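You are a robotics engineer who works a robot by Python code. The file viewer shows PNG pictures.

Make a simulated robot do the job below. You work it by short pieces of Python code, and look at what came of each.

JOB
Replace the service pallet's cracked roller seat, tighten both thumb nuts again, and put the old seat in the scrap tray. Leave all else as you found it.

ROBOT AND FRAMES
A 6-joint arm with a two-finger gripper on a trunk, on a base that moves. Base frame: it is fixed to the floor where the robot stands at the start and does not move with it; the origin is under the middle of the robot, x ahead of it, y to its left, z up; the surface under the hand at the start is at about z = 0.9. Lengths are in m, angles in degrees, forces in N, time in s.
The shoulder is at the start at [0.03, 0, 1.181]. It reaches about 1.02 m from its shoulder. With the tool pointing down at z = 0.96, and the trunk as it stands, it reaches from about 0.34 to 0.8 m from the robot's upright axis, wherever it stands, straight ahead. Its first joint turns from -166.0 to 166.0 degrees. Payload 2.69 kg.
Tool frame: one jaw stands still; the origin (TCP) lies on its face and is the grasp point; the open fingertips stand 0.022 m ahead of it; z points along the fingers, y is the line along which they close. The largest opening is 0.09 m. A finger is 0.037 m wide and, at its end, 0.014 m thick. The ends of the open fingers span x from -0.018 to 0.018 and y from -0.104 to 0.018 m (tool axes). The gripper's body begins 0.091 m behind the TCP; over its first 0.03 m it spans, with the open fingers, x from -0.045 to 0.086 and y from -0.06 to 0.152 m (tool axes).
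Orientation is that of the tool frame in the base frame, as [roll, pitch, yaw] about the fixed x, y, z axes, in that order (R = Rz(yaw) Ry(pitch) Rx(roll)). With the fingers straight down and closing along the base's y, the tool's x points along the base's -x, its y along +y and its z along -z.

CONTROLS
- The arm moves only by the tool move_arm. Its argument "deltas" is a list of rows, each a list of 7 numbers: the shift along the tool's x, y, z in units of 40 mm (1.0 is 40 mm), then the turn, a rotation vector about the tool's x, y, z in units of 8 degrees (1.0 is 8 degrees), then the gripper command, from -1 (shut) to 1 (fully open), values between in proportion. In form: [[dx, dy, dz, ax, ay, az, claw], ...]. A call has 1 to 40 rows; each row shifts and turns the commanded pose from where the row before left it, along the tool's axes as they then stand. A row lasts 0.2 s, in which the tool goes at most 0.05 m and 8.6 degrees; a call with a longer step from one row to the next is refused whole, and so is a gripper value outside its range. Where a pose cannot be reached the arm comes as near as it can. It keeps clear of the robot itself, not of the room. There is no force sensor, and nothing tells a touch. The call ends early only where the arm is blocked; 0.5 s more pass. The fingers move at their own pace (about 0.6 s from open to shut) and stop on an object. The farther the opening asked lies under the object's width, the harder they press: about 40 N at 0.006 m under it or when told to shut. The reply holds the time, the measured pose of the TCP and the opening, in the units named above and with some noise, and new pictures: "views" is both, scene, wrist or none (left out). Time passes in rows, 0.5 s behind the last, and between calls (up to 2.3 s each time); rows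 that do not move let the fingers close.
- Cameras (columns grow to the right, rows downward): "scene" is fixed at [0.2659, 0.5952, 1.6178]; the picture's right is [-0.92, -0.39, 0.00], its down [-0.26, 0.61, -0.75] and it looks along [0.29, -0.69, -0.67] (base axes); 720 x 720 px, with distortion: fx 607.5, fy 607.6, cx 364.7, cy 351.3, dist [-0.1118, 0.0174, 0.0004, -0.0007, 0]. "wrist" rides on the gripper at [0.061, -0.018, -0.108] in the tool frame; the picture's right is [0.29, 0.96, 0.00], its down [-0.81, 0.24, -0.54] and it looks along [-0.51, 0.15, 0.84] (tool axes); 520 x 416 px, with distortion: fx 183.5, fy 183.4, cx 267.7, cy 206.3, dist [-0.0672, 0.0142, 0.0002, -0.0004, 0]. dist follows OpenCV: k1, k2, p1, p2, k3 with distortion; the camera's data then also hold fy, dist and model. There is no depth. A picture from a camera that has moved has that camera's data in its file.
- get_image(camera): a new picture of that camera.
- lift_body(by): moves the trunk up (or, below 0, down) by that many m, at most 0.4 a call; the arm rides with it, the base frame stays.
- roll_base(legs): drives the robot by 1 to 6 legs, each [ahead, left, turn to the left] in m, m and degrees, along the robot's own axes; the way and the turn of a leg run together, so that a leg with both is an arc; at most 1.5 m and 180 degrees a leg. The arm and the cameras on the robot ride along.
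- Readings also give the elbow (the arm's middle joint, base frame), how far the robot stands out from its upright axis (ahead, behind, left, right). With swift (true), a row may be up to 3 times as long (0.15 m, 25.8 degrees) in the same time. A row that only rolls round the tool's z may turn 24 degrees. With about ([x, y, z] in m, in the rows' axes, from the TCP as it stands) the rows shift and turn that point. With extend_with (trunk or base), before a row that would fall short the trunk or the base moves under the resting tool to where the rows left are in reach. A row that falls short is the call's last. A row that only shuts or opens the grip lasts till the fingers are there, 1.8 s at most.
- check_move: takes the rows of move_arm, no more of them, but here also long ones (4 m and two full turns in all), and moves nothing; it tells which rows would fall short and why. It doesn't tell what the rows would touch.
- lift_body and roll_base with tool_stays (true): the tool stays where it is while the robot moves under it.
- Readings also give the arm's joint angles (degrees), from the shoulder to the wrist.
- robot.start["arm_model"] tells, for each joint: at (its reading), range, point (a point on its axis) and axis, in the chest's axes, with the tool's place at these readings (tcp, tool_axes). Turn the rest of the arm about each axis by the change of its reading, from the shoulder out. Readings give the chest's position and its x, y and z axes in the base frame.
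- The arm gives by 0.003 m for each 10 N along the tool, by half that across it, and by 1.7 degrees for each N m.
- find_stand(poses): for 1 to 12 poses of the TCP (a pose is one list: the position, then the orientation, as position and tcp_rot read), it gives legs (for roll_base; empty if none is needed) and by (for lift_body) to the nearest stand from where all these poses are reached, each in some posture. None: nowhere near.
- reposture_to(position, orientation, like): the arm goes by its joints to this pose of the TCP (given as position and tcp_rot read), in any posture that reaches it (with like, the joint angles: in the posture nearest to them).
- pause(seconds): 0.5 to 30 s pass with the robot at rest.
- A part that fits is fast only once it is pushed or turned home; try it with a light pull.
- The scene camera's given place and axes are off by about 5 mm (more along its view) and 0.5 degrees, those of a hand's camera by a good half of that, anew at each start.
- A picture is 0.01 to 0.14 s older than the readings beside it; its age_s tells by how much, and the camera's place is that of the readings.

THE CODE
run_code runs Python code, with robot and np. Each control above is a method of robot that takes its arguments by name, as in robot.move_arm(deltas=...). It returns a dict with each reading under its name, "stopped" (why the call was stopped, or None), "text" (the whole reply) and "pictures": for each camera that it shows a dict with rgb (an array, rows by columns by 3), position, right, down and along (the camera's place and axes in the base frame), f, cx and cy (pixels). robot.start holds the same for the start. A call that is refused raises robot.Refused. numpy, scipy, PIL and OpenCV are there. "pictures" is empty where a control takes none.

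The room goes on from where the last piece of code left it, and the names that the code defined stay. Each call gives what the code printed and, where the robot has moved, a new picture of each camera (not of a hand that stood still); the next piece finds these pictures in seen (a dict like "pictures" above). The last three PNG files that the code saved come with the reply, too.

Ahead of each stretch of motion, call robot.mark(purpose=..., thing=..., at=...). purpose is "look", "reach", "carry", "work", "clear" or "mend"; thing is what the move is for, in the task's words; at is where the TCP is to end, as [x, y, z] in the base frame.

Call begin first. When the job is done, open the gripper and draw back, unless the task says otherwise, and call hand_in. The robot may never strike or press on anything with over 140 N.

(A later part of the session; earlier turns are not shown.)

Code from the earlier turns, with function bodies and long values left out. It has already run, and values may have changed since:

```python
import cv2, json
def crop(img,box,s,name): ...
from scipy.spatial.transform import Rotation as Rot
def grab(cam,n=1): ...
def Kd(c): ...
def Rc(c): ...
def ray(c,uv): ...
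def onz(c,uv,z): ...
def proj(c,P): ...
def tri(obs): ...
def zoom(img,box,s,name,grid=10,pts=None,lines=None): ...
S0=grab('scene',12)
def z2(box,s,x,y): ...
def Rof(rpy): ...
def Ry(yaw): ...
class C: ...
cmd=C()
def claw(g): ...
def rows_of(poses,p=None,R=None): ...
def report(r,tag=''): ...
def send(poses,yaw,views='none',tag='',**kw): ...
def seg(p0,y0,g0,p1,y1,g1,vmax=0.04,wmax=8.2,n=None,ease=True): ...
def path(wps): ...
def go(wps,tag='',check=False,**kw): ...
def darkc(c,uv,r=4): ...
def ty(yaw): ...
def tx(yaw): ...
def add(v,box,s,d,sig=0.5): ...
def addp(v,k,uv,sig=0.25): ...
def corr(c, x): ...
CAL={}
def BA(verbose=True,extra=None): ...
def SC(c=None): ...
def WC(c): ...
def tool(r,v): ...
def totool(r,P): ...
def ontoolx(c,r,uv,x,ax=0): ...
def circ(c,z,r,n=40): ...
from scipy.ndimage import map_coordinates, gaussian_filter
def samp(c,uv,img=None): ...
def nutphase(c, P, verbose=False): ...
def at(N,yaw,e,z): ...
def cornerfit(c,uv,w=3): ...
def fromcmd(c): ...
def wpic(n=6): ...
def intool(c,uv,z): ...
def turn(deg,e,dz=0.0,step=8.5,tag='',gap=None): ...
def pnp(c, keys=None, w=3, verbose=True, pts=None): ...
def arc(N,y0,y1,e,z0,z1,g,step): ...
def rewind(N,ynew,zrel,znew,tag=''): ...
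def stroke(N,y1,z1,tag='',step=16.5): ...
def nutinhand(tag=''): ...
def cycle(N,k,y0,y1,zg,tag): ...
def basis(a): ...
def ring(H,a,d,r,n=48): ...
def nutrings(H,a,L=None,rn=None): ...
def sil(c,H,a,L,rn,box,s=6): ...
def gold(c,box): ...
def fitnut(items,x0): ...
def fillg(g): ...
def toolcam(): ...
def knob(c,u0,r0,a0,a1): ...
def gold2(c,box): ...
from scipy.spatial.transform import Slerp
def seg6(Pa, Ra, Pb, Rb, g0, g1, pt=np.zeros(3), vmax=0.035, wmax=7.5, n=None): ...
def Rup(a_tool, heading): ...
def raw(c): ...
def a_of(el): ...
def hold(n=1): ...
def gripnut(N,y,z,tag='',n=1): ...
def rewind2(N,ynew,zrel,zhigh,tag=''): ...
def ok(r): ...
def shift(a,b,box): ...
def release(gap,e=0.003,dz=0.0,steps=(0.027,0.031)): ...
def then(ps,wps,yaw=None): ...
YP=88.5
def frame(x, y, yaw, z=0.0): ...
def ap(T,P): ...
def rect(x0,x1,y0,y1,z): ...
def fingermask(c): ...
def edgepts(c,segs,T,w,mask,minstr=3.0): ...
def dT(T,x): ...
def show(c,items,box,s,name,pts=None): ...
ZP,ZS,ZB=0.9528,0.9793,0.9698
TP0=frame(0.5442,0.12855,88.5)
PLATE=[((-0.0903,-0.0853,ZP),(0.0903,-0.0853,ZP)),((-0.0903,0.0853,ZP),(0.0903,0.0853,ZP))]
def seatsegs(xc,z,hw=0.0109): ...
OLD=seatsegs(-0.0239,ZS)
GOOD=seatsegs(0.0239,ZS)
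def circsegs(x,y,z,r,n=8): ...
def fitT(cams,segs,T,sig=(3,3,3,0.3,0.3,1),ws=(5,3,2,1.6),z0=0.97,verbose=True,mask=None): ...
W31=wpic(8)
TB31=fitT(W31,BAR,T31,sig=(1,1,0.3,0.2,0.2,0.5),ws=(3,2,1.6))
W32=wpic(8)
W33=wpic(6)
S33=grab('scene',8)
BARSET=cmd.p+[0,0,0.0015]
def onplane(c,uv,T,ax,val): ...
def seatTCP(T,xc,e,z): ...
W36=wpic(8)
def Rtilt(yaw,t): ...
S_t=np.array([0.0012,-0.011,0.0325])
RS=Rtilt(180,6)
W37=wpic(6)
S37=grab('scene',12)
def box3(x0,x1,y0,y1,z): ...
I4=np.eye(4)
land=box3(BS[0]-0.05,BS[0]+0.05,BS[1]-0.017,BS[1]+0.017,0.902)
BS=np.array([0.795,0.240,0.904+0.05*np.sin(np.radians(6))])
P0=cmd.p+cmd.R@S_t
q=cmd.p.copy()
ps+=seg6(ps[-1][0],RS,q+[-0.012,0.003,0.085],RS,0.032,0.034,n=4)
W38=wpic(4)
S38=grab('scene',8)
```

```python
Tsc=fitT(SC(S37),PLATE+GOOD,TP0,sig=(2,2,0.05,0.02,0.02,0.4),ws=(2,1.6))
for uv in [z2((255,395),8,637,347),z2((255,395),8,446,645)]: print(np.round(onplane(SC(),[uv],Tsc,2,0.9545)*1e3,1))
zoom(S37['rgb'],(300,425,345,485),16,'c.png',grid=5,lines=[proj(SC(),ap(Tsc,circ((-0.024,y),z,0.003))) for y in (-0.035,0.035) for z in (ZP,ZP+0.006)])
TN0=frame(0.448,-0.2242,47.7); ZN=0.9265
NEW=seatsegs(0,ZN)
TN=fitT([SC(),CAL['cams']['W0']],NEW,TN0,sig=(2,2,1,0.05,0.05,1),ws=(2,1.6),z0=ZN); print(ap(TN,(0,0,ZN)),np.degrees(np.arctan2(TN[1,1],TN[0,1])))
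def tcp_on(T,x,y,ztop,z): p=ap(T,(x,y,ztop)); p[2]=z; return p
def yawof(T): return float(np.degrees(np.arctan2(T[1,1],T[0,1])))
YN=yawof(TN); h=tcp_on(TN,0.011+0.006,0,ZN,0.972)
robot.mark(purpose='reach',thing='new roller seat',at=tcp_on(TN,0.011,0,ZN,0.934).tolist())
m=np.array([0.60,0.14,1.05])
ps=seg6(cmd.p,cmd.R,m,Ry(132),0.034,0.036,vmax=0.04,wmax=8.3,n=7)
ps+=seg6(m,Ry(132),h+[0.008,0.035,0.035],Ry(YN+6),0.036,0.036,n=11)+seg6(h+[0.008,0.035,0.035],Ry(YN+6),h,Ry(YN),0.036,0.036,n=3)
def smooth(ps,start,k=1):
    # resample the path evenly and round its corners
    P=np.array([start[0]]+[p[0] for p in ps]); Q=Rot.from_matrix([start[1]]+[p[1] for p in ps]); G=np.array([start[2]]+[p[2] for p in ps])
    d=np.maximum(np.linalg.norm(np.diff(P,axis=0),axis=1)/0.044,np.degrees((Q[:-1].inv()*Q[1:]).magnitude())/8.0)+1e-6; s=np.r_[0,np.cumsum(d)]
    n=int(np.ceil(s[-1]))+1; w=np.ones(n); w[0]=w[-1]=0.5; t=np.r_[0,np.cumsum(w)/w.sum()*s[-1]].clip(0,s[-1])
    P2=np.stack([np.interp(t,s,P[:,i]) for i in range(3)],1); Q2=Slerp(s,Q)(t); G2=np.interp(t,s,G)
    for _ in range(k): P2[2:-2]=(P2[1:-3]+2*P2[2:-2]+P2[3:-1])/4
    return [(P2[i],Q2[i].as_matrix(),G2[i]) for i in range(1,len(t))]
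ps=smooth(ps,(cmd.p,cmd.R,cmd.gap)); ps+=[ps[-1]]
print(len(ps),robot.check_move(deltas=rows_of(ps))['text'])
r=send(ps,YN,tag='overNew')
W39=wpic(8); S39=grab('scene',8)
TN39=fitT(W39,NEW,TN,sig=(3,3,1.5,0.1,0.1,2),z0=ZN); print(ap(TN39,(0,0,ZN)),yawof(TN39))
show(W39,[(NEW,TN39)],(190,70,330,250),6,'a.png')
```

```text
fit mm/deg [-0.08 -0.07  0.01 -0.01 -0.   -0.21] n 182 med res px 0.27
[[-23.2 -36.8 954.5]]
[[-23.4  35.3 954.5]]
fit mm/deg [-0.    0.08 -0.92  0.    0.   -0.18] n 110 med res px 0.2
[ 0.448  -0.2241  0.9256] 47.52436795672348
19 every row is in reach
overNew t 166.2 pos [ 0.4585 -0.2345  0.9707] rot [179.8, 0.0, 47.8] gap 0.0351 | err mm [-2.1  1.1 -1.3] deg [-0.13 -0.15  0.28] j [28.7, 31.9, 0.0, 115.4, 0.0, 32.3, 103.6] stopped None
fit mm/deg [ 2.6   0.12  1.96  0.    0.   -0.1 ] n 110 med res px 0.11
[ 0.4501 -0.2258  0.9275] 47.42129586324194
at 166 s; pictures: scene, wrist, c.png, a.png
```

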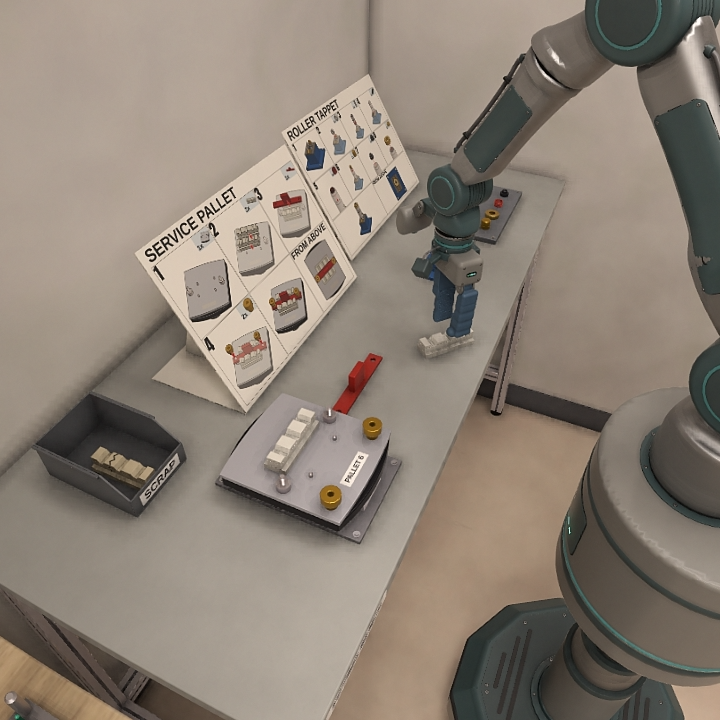

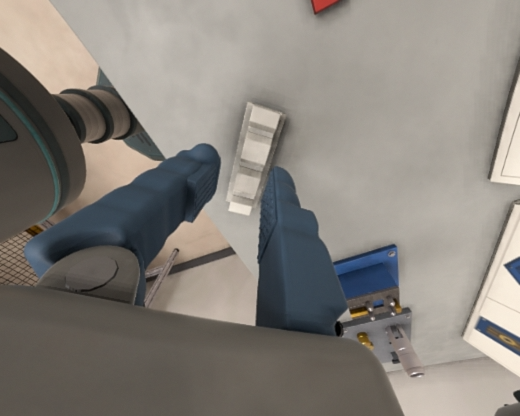

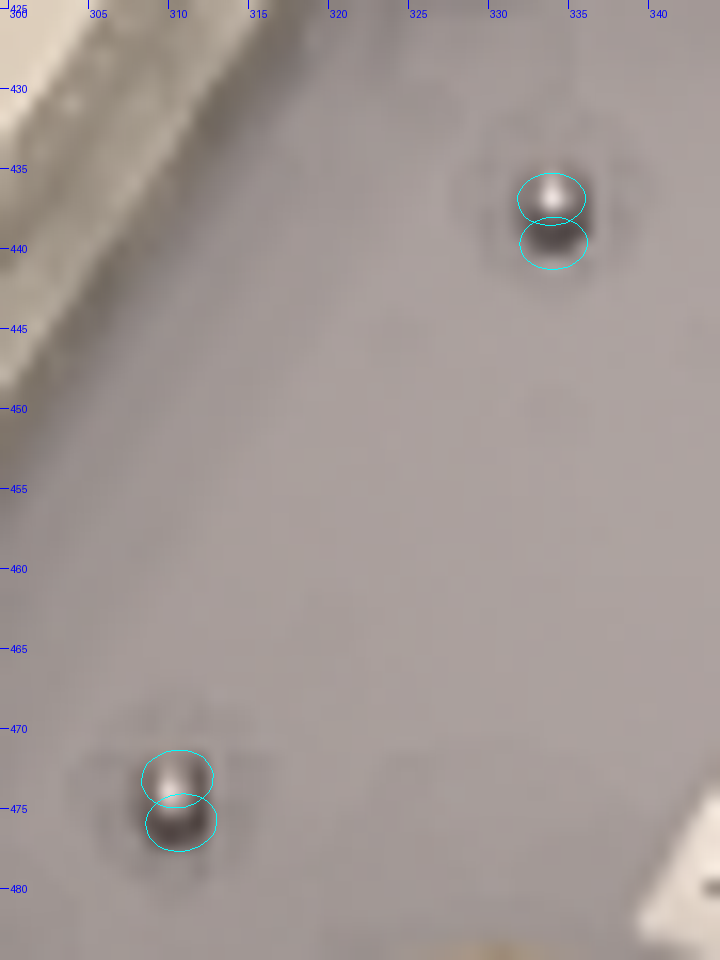

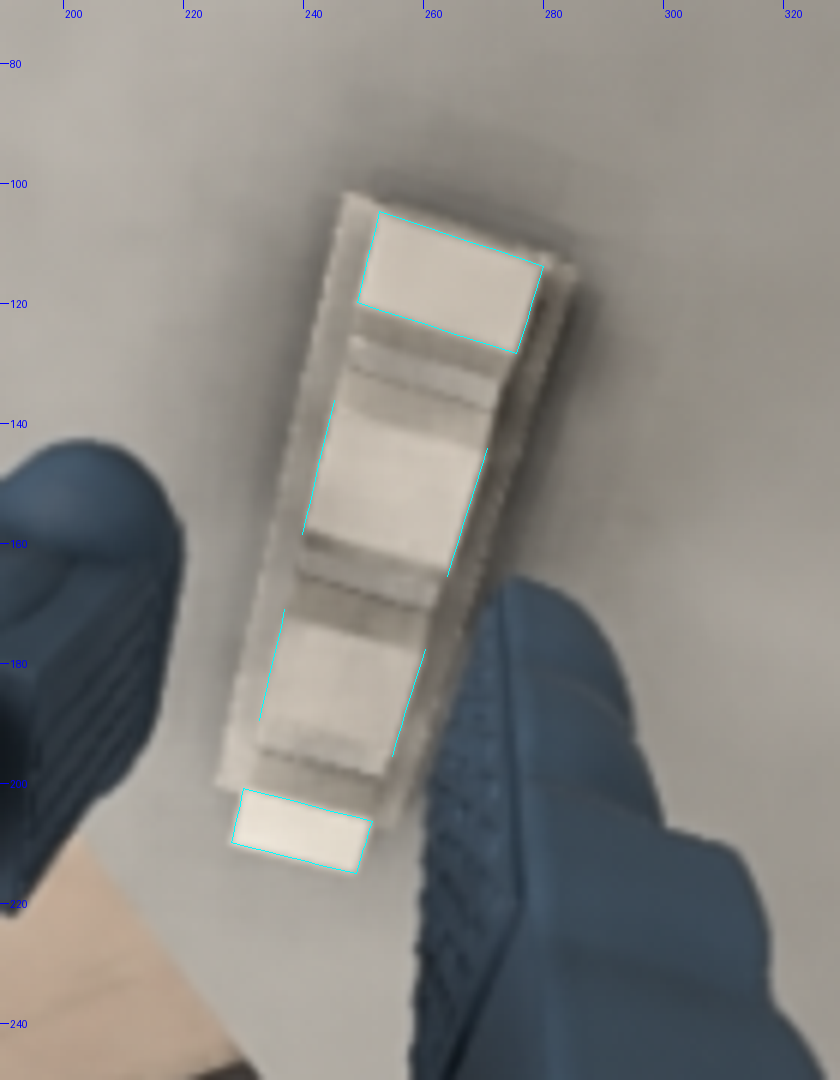

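```python
YN=yawof(TN39)
ps,y=path([(tcp_on(TN39,0.011+0.0035,0,ZN,0.938),YN,0.033,dict(n=4)),(tcp_on(TN39,0.011+0.002,0,ZN,0.9342),YN,0.032,dict(n=1))])
q=tcp_on(TN39,0.011+0.0002,0,ZN,0.9342); ps+=[(q,Ry(YN),0.028),(q,Ry(YN),0.025),(q,Ry(YN),0.014)]
r=send(ps,y,tag='gripNew')
W40=wpic(8)
def Tcmd(c): T=np.eye(4); T[:3,:3]=c['cmd'][1]; T[:3,3]=c['cmd'][0]; return T
def inhand(c,T,z): 
    M=np.linalg.inv(Tcmd(c))@T; p=ap(M,(0,0,z)); Rr=M[:3,:3]@np.array([[0,1,0],[1,0,0],[0,0,-1.]])
    return np.round(p*1e3,2),np.round(np.degrees(Rot.from_matrix(Rr).as_rotvec()),2)
TN40=fitT(W40,NEW,TN39,sig=(2,2,1,0.3,0.3,1),z0=ZN,ws=(3,2,1.6)); print('new',inhand(W40,TN40,ZN))
TO36=fitT(W36,seatsegs(0,ZN),Tcmd(W36)@np.linalg.inv(Tcmd(W40))@TN40,sig=(2,2,1,0.3,0.3,1),z0=ZN,ws=(3,2,1.6)); print('old',inhand(W36,TO36,ZN))
show(W40,[(NEW,TN40)],(190,80,330,260),6,'a.png')
```

```text
gripNew t 168.8 pos [ 0.4575 -0.2344  0.9327] rot [-180.0, 0.1, 47.0] gap 0.021 | err mm [-0.8 -1.  -1.5] deg [-0.07  0.07 -0.42] j [28.7, 36.3, 0.0, 115.4, -0.4, 28.1, 104.5] stopped None
fit mm/deg [ 0.06  0.51 -0.1   0.19  0.04  0.01] n 103 med res px 0.21
new (array([  0.51, -11.14,   6.76]), array([ 0.04,  0.19, -0.01]))
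fit mm/deg [ 0.1   0.76  1.11 -0.03  0.06  0.04] n 106 med res px 0.2
old (array([  1.27, -11.04,   5.65]), array([ 0.1 ,  0.16, -0.05]))
at 169 s; pictures: scene, wrist, a.png
```

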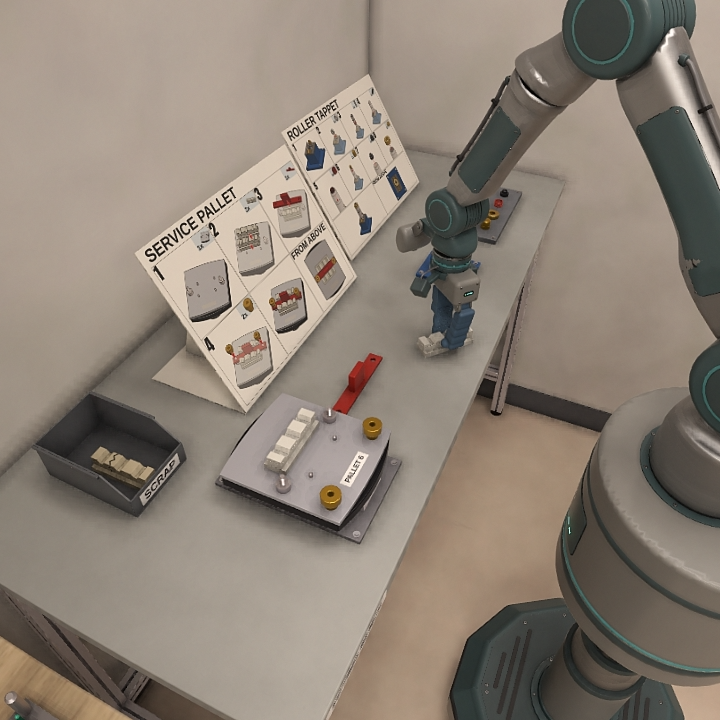

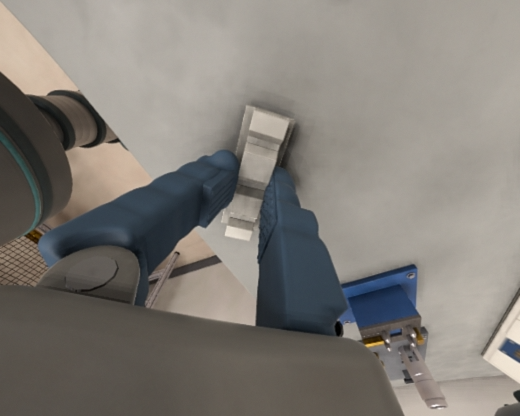

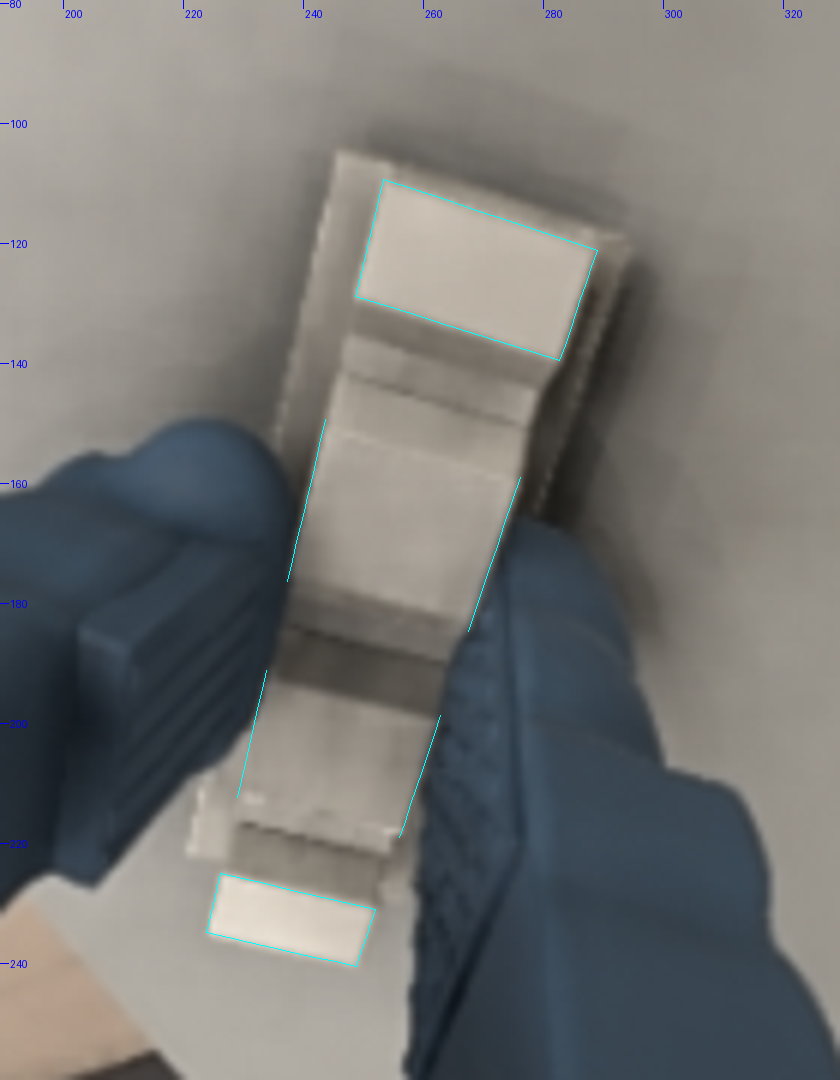

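```python
tgt=tcp_on(TP0,-0.0239+0.0111,-0.0005,ZS,0.9862)+[0.0008,0.0008,0.001]
robot.mark(purpose='carry',thing='new roller seat',at=tgt.tolist())
ps,y=path([(cmd.p+[0,0,0.04],None,None,dict(n=2)),((0.485,-0.12,1.03),62,None,dict(n=3)),((0.529,0.09,1.035),YP,None,dict(n=6)),(tgt+[0,0,0.038],YP,None,dict(n=1))])
ps=smooth(ps,(cmd.p,cmd.R,cmd.gap))
ps,y=then(ps,[(tgt+[0,0,0.012],YP,None,dict(n=3))],yaw=YP); ps+=[ps[-1]]*2
print([np.round(p[0],3).tolist() for p in ps])
r=send(ps,YP,tag='overPins')
def seatcheck(tag='a.png'):
    c=wpic(8)
    Tp=fitT(c,PLATE+GOOD,TP0,sig=(3,3,2,0.25,0.25,0.5))
    Ts=fitT(c,NEW,Tcmd(c)@np.linalg.inv(Tcmd(W40))@TN40,sig=(1,1,0.5,0.3,0.3,0.6),z0=ZN,ws=(2,1.6))
    M=np.linalg.inv(Tp)@Ts
    print('in hand',inhand(c,Ts,ZN)); print('holes vs pins mm',np.round((ap(M,[(0,-0.035,ZN-0.0265),(0,0.035,ZN-0.0265)])-[(-0.0239,-0.035,ZP),(-0.0239,0.035,ZP)])*1e3,2))
    show(c,[(PLATE+GOOD,Tp),(NEW,Ts)],(170,20,400,270),4.2,tag)
    return c,Tp,Ts,M
W41,Tp41,Ts41,M41=seatcheck(); S41=grab('scene',10); zoom(S41['rgb'],(255,395,365,505),8,'b.png')
```

```text
[[0.458, -0.233, 0.955], [0.464, -0.209, 0.982], [0.472, -0.175, 1.003], [0.481, -0.138, 1.019], [0.489, -0.098, 1.028], [0.498, -0.057, 1.031], [0.507, -0.016, 1.032], [0.516, 0.026, 1.033], [0.524, 0.067, 1.033], [0.531, 0.109, 1.03], [0.532, 0.129, 1.025], [0.532, 0.129, 1.017], [0.532, 0.129, 1.008], [0.532, 0.129, 0.999], [0.532, 0.129, 0.999], [0.532, 0.129, 0.999]]
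overPins t 172.8 pos [0.5297 0.128  0.999 ] rot [179.8, 0.1, 88.4] gap 0.021 | err mm [-2.5 -1.2 -0.2] deg [-0.11 -0.2  -0.1 ] j [-14.4, 31.7, 0.0, 109.5, -0.2, 38.5, 106.2] stopped None
fit mm/deg [ 1.01  0.98  0.95  0.02 -0.04  0.28] n 228 med res px 0.1
fit mm/deg [ 0.02  0.04 -0.07  0.11  0.04  0.02] n 105 med res px 0.11
in hand (array([  0.55, -11.12,   6.82]), array([ 0.08,  0.3 , -0.02]))
holes vs pins mm [[-0.45  0.15 11.97]
 [-0.13  0.14 12.32]]
at 173 s; pictures: scene, wrist, a.png, b.png
```

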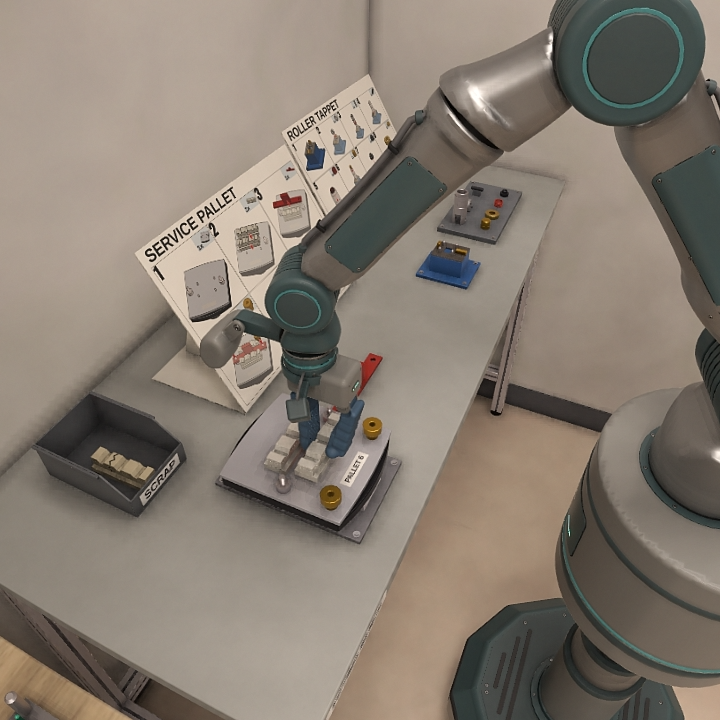

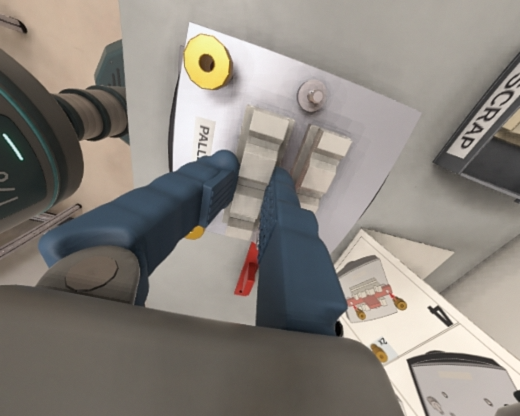

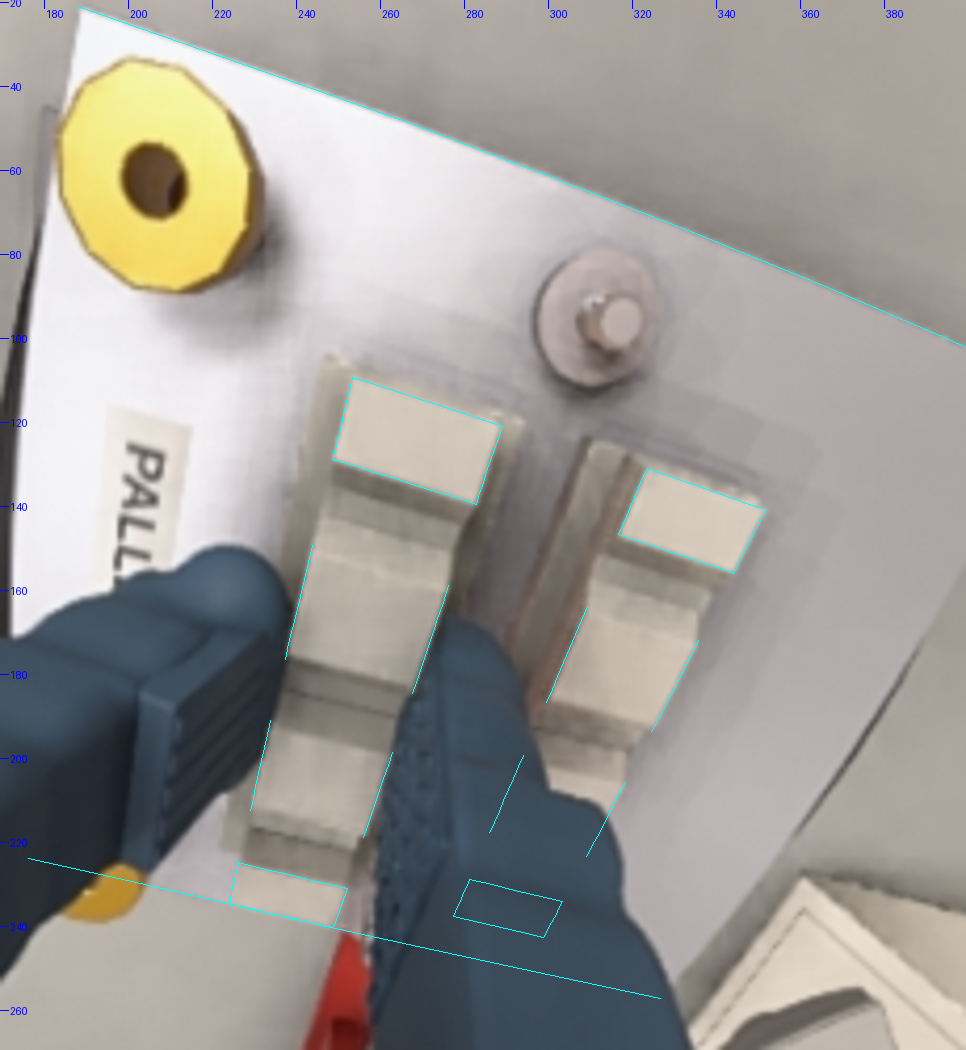

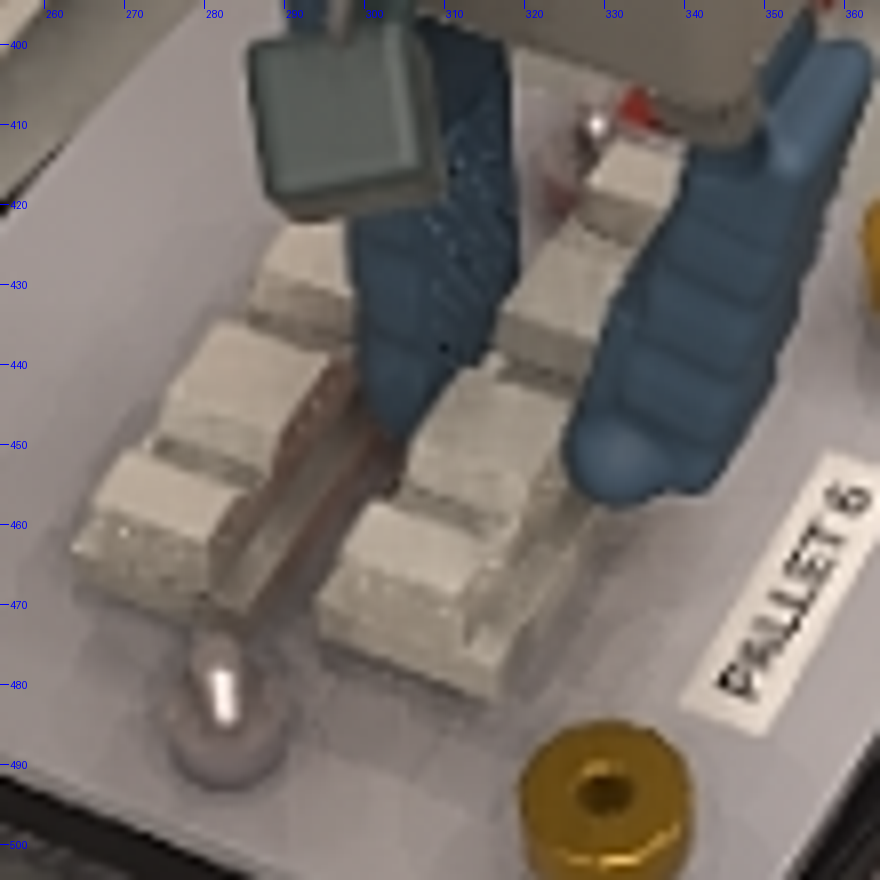

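```python
q=cmd.p+[0.0003,-0.00015,0]
ps,y=path([(q+[0,0,-0.005],None,None,dict(n=1)),(q+[0,0,-0.0132],None,None,dict(n=4))])
r=send(ps+[ps[-1]],y,tag='seatDown')
W42,Tp42,Ts42,M42=seatcheck(); S42=grab('scene',10)
a=np.concatenate([s['rgb'][440:500,280:340] for s in (S33,S42)],1); zoom(a,(0,0,120,60),10,'b.png',grid=10)
```

```text
seatDown t 174.1 pos [0.5316 0.1276 0.9869] rot [179.8, 0.2, 88.4] gap 0.021 | err mm [-0.9 -1.4  0.9] deg [-0.21 -0.19 -0.1 ] j [-14.5, 33.1, 0.0, 109.4, -0.4, 37.2, 106.4] stopped None
fit mm/deg [ 0.12  0.64 -0.09  0.1  -0.02  0.29] n 244 med res px 0.1
fit mm/deg [0.07 0.09 0.01 0.12 0.02 0.08] n 105 med res px 0.19
in hand (array([  0.6 , -11.07,   6.74]), array([ 0.06,  0.3 , -0.09]))
holes vs pins mm [[ 0.84  0.37 -0.07]
 [ 1.08  0.37  0.18]]
at 174 s; pictures: scene, wrist, a.png, b.png
```

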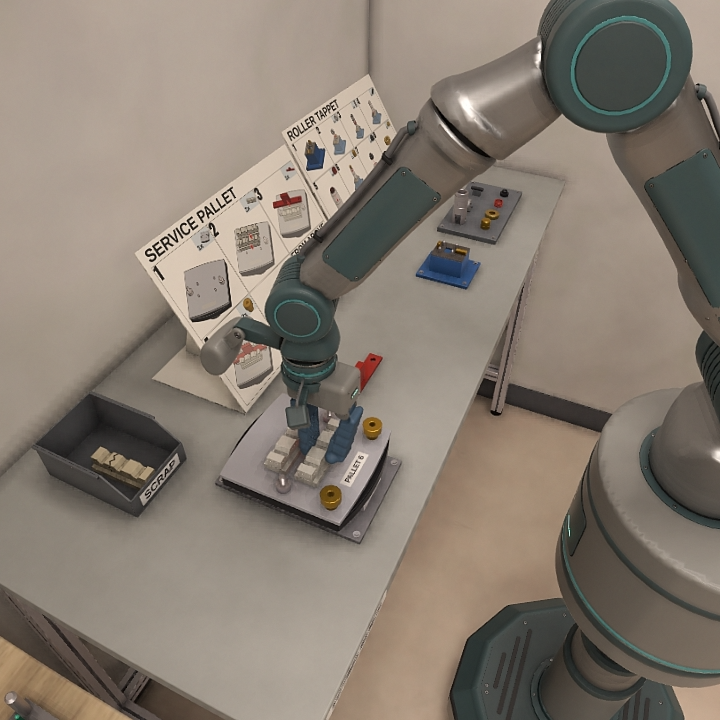

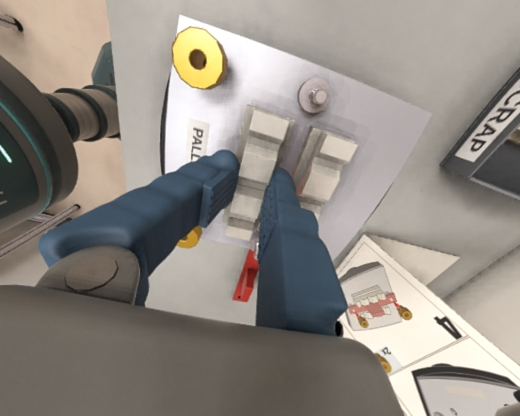

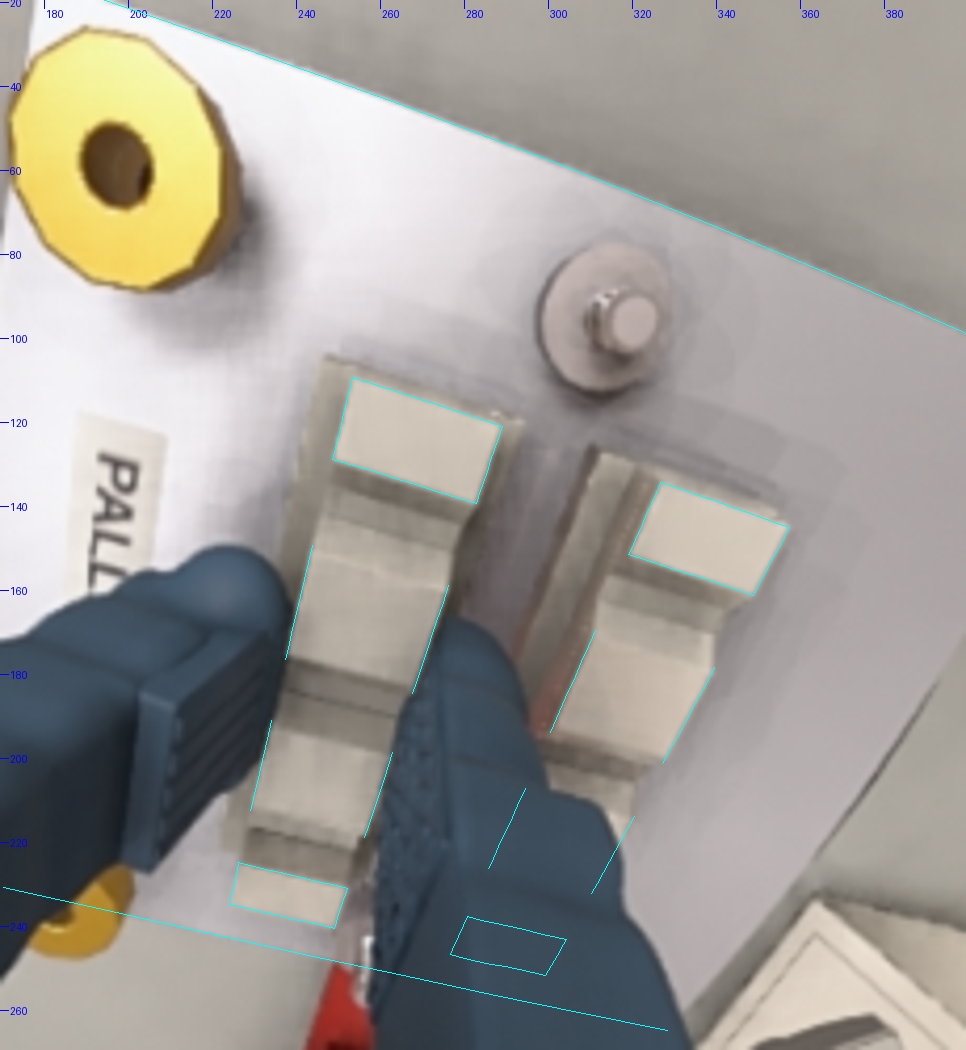

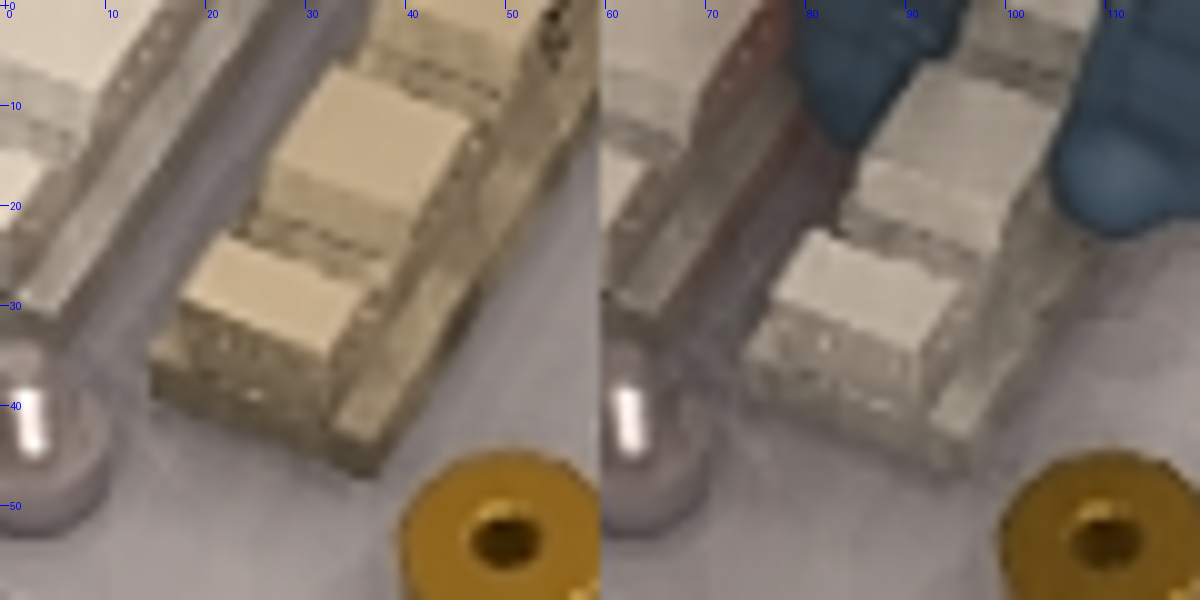

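```python
q=cmd.p+[-0.0013,-0.0002,0.0003]
r=send([(q,cmd.R,0.014)]*3,YP,tag='centre')
W43,Tp43,Ts43,M43=seatcheck()
```

```text
centre t 174.8 pos [0.5305 0.1285 0.9861] rot [179.7, 0.2, 88.4] gap 0.021 | err mm [-0.7 -0.3 -0.2] deg [-0.21 -0.29 -0.1 ] j [-14.5, 32.9, 0.0, 109.8, -0.4, 36.8, 106.4] stopped None
fit mm/deg [-0.43  0.62  0.19  0.04  0.01  0.24] n 246 med res px 0.11
fit mm/deg [0.08 0.11 0.07 0.14 0.02 0.06] n 104 med res px 0.15
in hand (array([  0.62, -11.06,   6.68]), array([ 0.06,  0.33, -0.06]))
holes vs pins mm [[ 0.12  0.18 -0.05]
 [ 0.34  0.18  0.3 ]]
at 175 s; pictures: scene, wrist, a.png
```

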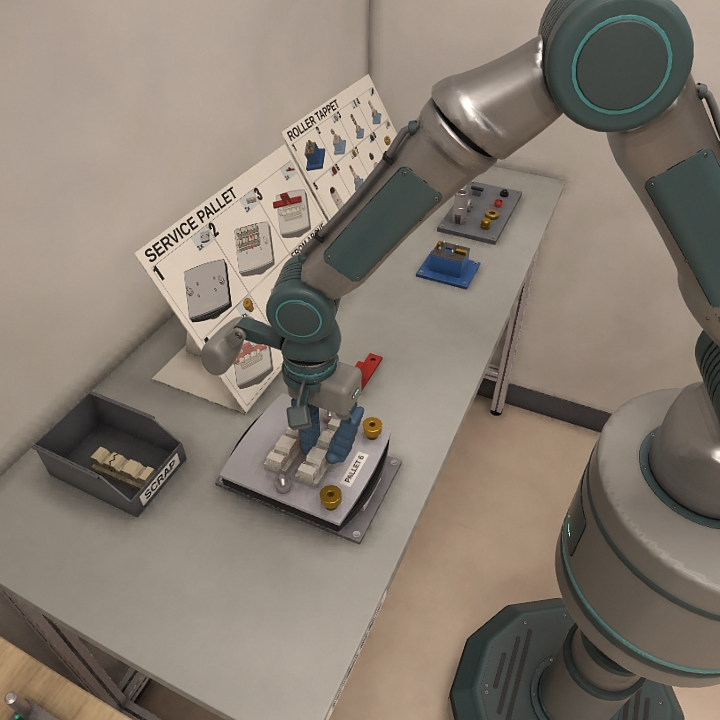

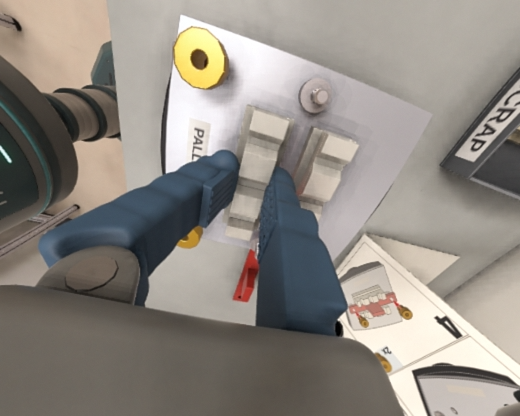

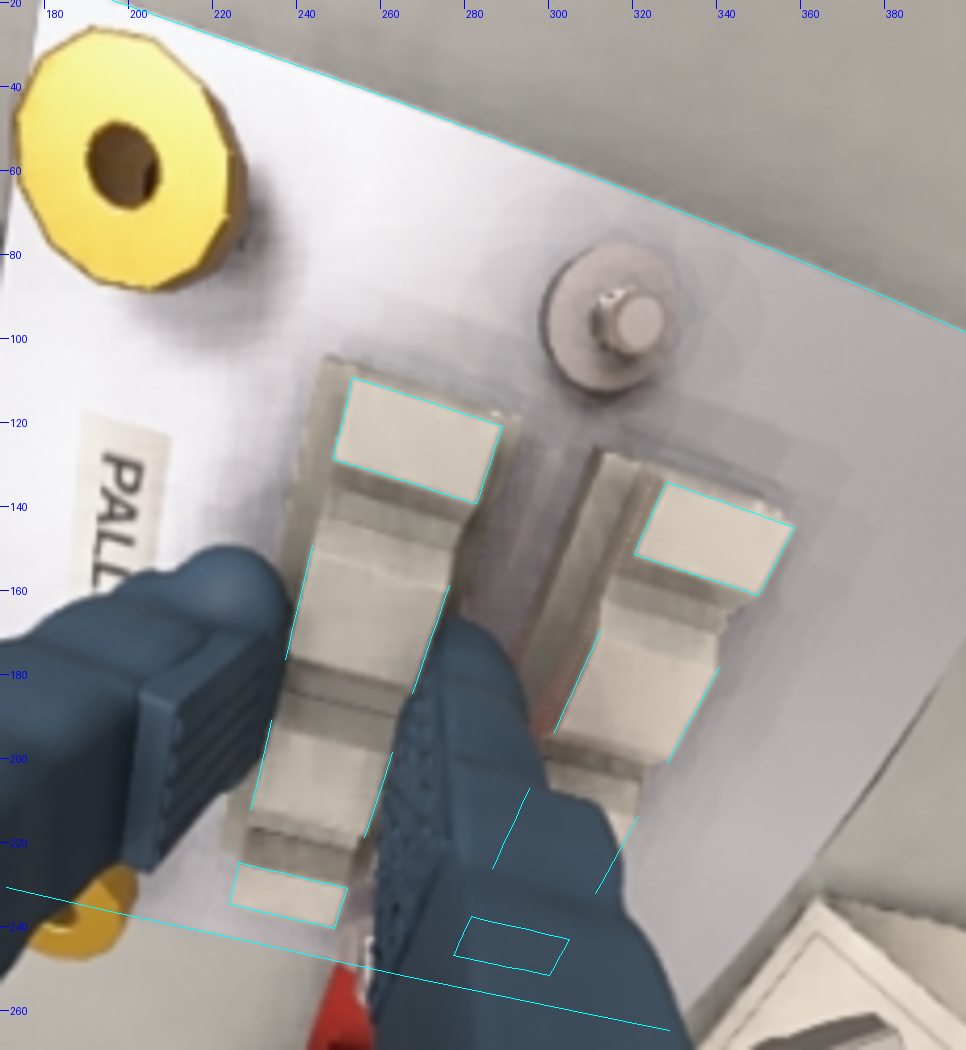

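```python
robot.mark(purpose='clear',thing='new roller seat',at=(cmd.p+[0.003,0,0.035]).tolist())
q=cmd.p+[0,0,0.0005]; R=cmd.R
ps=[(q,R,0.014),(q,R,0.031),(q+0.003*R[:,1]+[0,0,0.001],R,0.031)]
ps,y=then(ps,[(ps[-1][0]+[0,0,0.032],None,0.031,dict(n=2))])
r=send(ps,y,tag='relNew')
robot.mark(purpose='reach',thing='red clamp bar',at=BARSET.tolist())
h=np.array([0.565,-0.062,0.978])
ps,y=path([((0.538,0.10,1.03),None,0.028,dict(n=1)),((0.558,0.0,1.028),None,0.024,dict(n=3)),(h+[0,0.008,0.025],None,0.022,dict(n=2)),(h,None,0.022,dict(n=1))])
ps=smooth(ps,(cmd.p,cmd.R,cmd.gap)); ps+=[ps[-1]]
r=send(ps,y,tag='overBar')
W44=wpic(8); S44=grab('scene',10)
BAR=rect(-0.0118,0.0118,-0.0818,0.0818,ZB); TABS=rect(-0.006,0.006,-0.0187,0.0187,1.005)
TB32=fitT(W32,BAR,Tcmd(W32)@np.linalg.inv(Tcmd(W31))@TB31,sig=(1,1,1,0.3,0.3,0.5),ws=(2,1.6)); print('bar in hand before',inhand(W32,TB32,ZB))
Tg=Tcmd(W33)@np.linalg.inv(Tcmd(W32))@TB32; Tg[2,3]+=0.0025
TB44=fitT(W44,BAR,Tg,sig=(3,3,1.5,0.2,0.2,1)); print(ap(TB44,(0,0,ZB)),yawof(TB44))
show(W44,[(BAR+TABS,TB44)],(190,40,330,250),5,'a.png')
Tq=fitT(SC(S44),PLATE+GOOD,TP0,sig=(2,2,0.05,0.02,0.02,0.4),ws=(2,1.6)); Tn=fitT(SC(S44),OLD,Tq,sig=(2,2,0.05,0.02,0.02,0.6),ws=(2,1.6))
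Tq=fitT(SC(S33),PLATE+GOOD,TP0,sig=(2,2,0.05,0.02,0.02,0.4),ws=(2,1.6)); Tn=fitT(SC(S33),OLD,Tq,sig=(2,2,0.05,0.02,0.02,0.6),ws=(2,1.6))
zoom(S44['rgb'],(255,395,365,505),8,'b.png')
```

```text
relNew t 176.4 pos [0.5336 0.128  1.0182] rot [-179.8, 0.0, 88.4] gap 0.031 | err mm [-0.6 -0.8 -1.6] deg [ 0.01  0.2  -0.1 ] j [-14.3, 30.1, 0.0, 108.3, 0.0, 41.6, 105.8] stopped None
overBar t 178.8 pos [ 0.563  -0.0619  0.9775] rot [-180.0, 0.0, 88.6] gap 0.0216 | err mm [-2.   0.1 -0.5] deg [0.  0.  0.1] j [6.6, 36.0, 0.0, 105.9, -0.1, 38.0, 85.0] stopped None
fit mm/deg [ 0.06 -0.12  1.74  0.69 -0.08 -0.02] n 146 med res px 0.25
bar in hand before (array([-1.48, -6.39, 32.45]), array([-0.26,  0.9 ,  0.02]))
fit mm/deg [ 1.01 -3.01  3.12  0.14 -0.02  0.06] n 183 med res px 0.26
[ 0.5555 -0.0664  0.9123] 88.53992481651973
fit mm/deg [-0.   -0.2   0.01 -0.01 -0.   -0.13] n 178 med res px 0.18
fit mm/deg [-0.44 -0.05  0.   -0.   -0.    0.14] n 62 med res px 0.1
fit mm/deg [-0.01 -0.17  0.01 -0.01 -0.   -0.14] n 179 med res px 0.21
fit mm/deg [-0.54  0.21 -0.   -0.   -0.    0.12] n 62 med res px 0.12
at 179 s; pictures: scene, wrist, a.png, b.png
```

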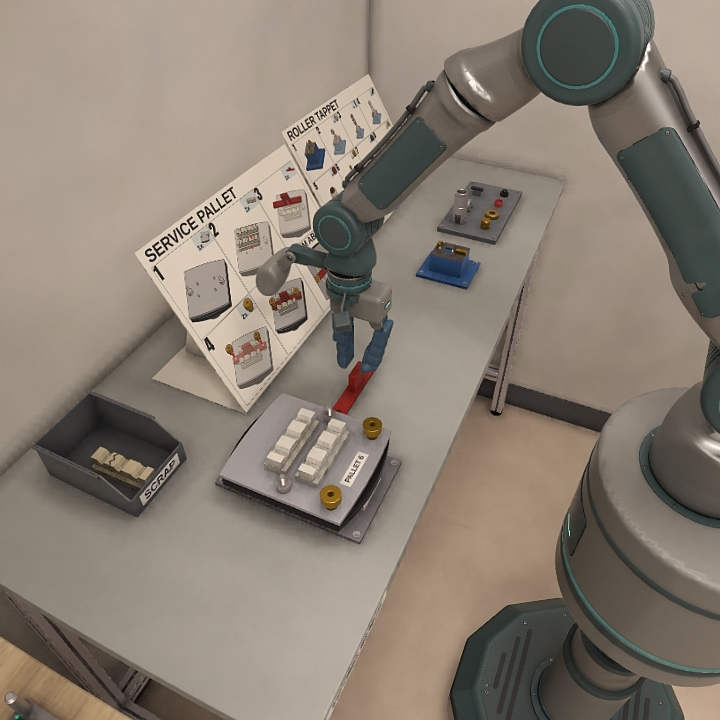

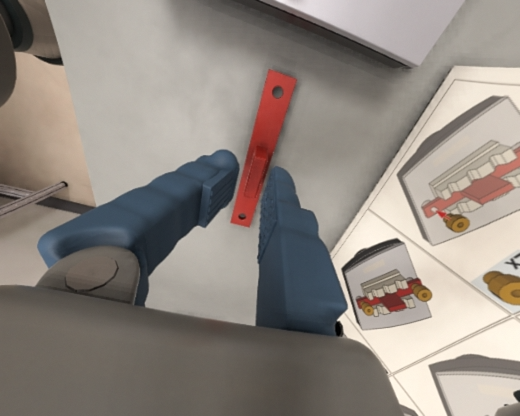

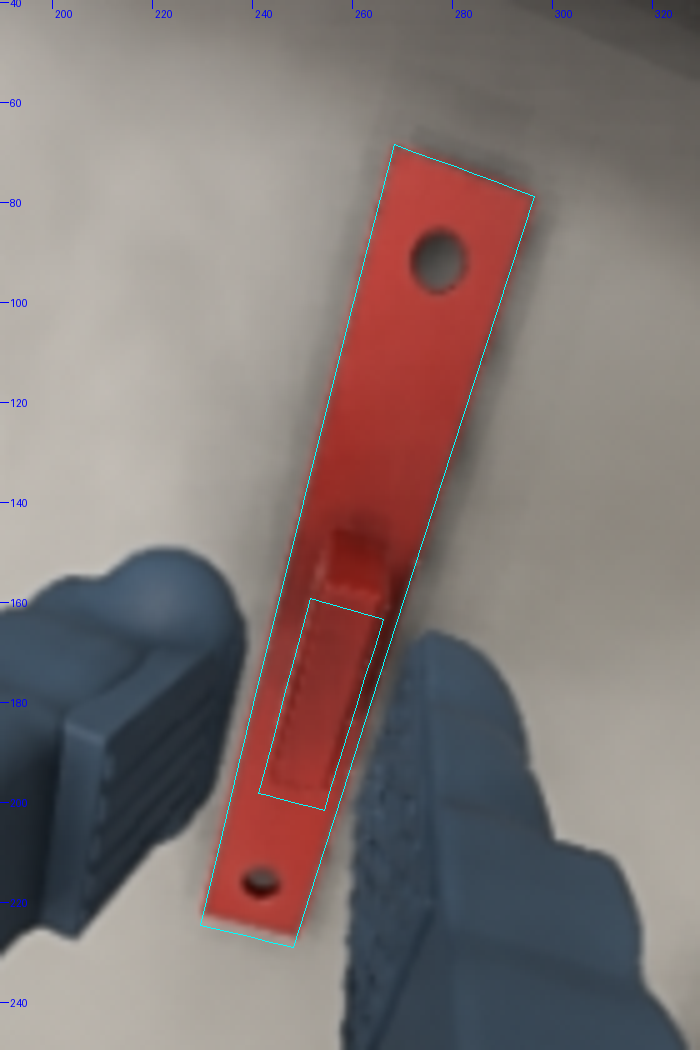

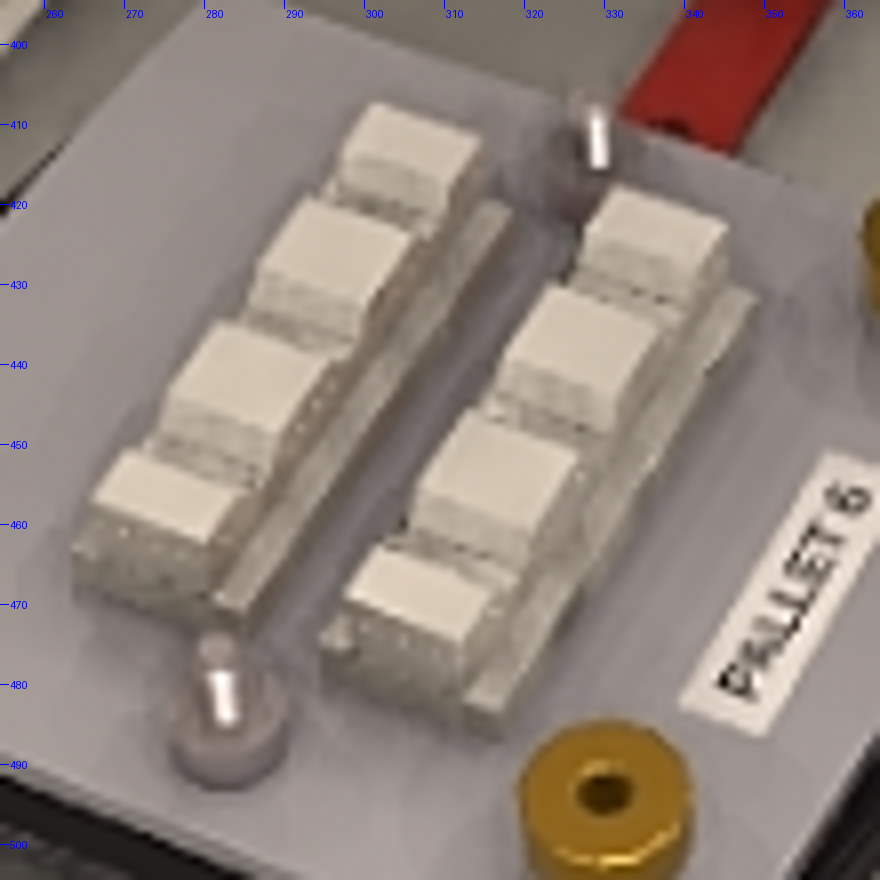

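```python
def ellipse_c(c,u0,r0):
    # centre of a hole in the red bar, from its rim
    f=c['f32']; red=f[...,0]-f[...,1]; u=np.array(u0,float)
    for it in range(3):
        pts=[]
        for a in np.linspace(0,2*np.pi,40,endpoint=False):
            rr=np.arange(0.3*r0,1.7*r0+1,0.1); q=u+np.outer(rr,[np.cos(a),np.sin(a)]); v=map_coordinates(red,[q[:,1],q[:,0]],order=3)
            g=np.gradient(gaussian_filter(v,3)); pts.append(q[np.argmax(g)])
        (cx,cy),ax,an_=cv2.fitEllipse(np.float32(pts)); u=np.array([cx,cy])
    return u,ax
hb,ha=ellipse_c(W44,(277.3,91.8),6)[0],ellipse_c(W44,(241.7,216),3.5)[0]
for z in (0.905,0.907,0.909): Q=onz(W44,[ha,hb],z); print(z,Q.mean(0),np.linalg.norm(Q[1]-Q[0]))
hb2,ha2=ellipse_c(W32,(285,87.5),7.5)[0],ellipse_c(W32,(241,233.3),4)[0]
for z in (0.033,0.035): Q=intool(W32,[ha2,hb2],z); print(z,Q.mean(0),np.linalg.norm(Q[1]-Q[0]))
G=np.array([0.5553,-0.0622,0])
ps,y=path([(at(G,YP,0.0088,0.9455),YP,0.021,dict(n=4)),(at(G,YP,0.0078,0.9418),YP,0.02,dict(n=1))])
q=at(G,YP,0.0062,0.9418); ps+=[(q,Ry(YP),0.018),(q,Ry(YP),0.0145),(q,Ry(YP),0.0)]
r=send(ps,y,tag='gripBar2')
W45=wpic(8)
hb3,ha3=ellipse_c(W45,(285,87.5),7.5)[0],ellipse_c(W45,(241,233.3),4)[0]; print(hb2,ha2,hb3,ha3)
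for z in (0.033,0.035): Q=intool(W45,[ha3,hb3],z); print(z,Q,Q.mean(0),np.linalg.norm(Q[1]-Q[0]))
zoom(W45['rgb'],(190,40,330,260),4.5,'a.png',pts=[hb3,ha3],grid=20)
```

```text
0.905 [ 0.5556 -0.0665  0.905 ] 0.13737071962860162
0.907 [ 0.5556 -0.0658  0.907 ] 0.13587710399926886
0.909 [ 0.5555 -0.065   0.909 ] 0.13438348836993616
0.033 [ 0.0003 -0.0065  0.033 ] 0.1335090871954506
0.035 [-0.0005 -0.0064  0.035 ] 0.13536410314201486
gripBar2 t 180.9 pos [ 0.5606 -0.0627  0.9415] rot [-179.7, 0.0, 88.6] gap 0.0111 | err mm [-0.9 -0.3 -0.3] deg [0.01 0.3  0.1 ] j [6.7, 39.4, 0.0, 106.5, 0.0, 34.1, 84.8] stopped None
[285.0386  87.7294] [241.1571 233.6767] [284.0236  90.6443] [240.5017 235.2203]
0.033 [[-0.0687 -0.0068  0.033 ]
 [ 0.0652 -0.0065  0.033 ]] [-0.0018 -0.0066  0.033 ] 0.13392699266909275
0.035 [[-0.0705 -0.0066  0.035 ]
 [ 0.0653 -0.0064  0.035 ]] [-0.0026 -0.0065  0.035 ] 0.1357878151216713
at 181 s; pictures: scene, wrist, a.png
```

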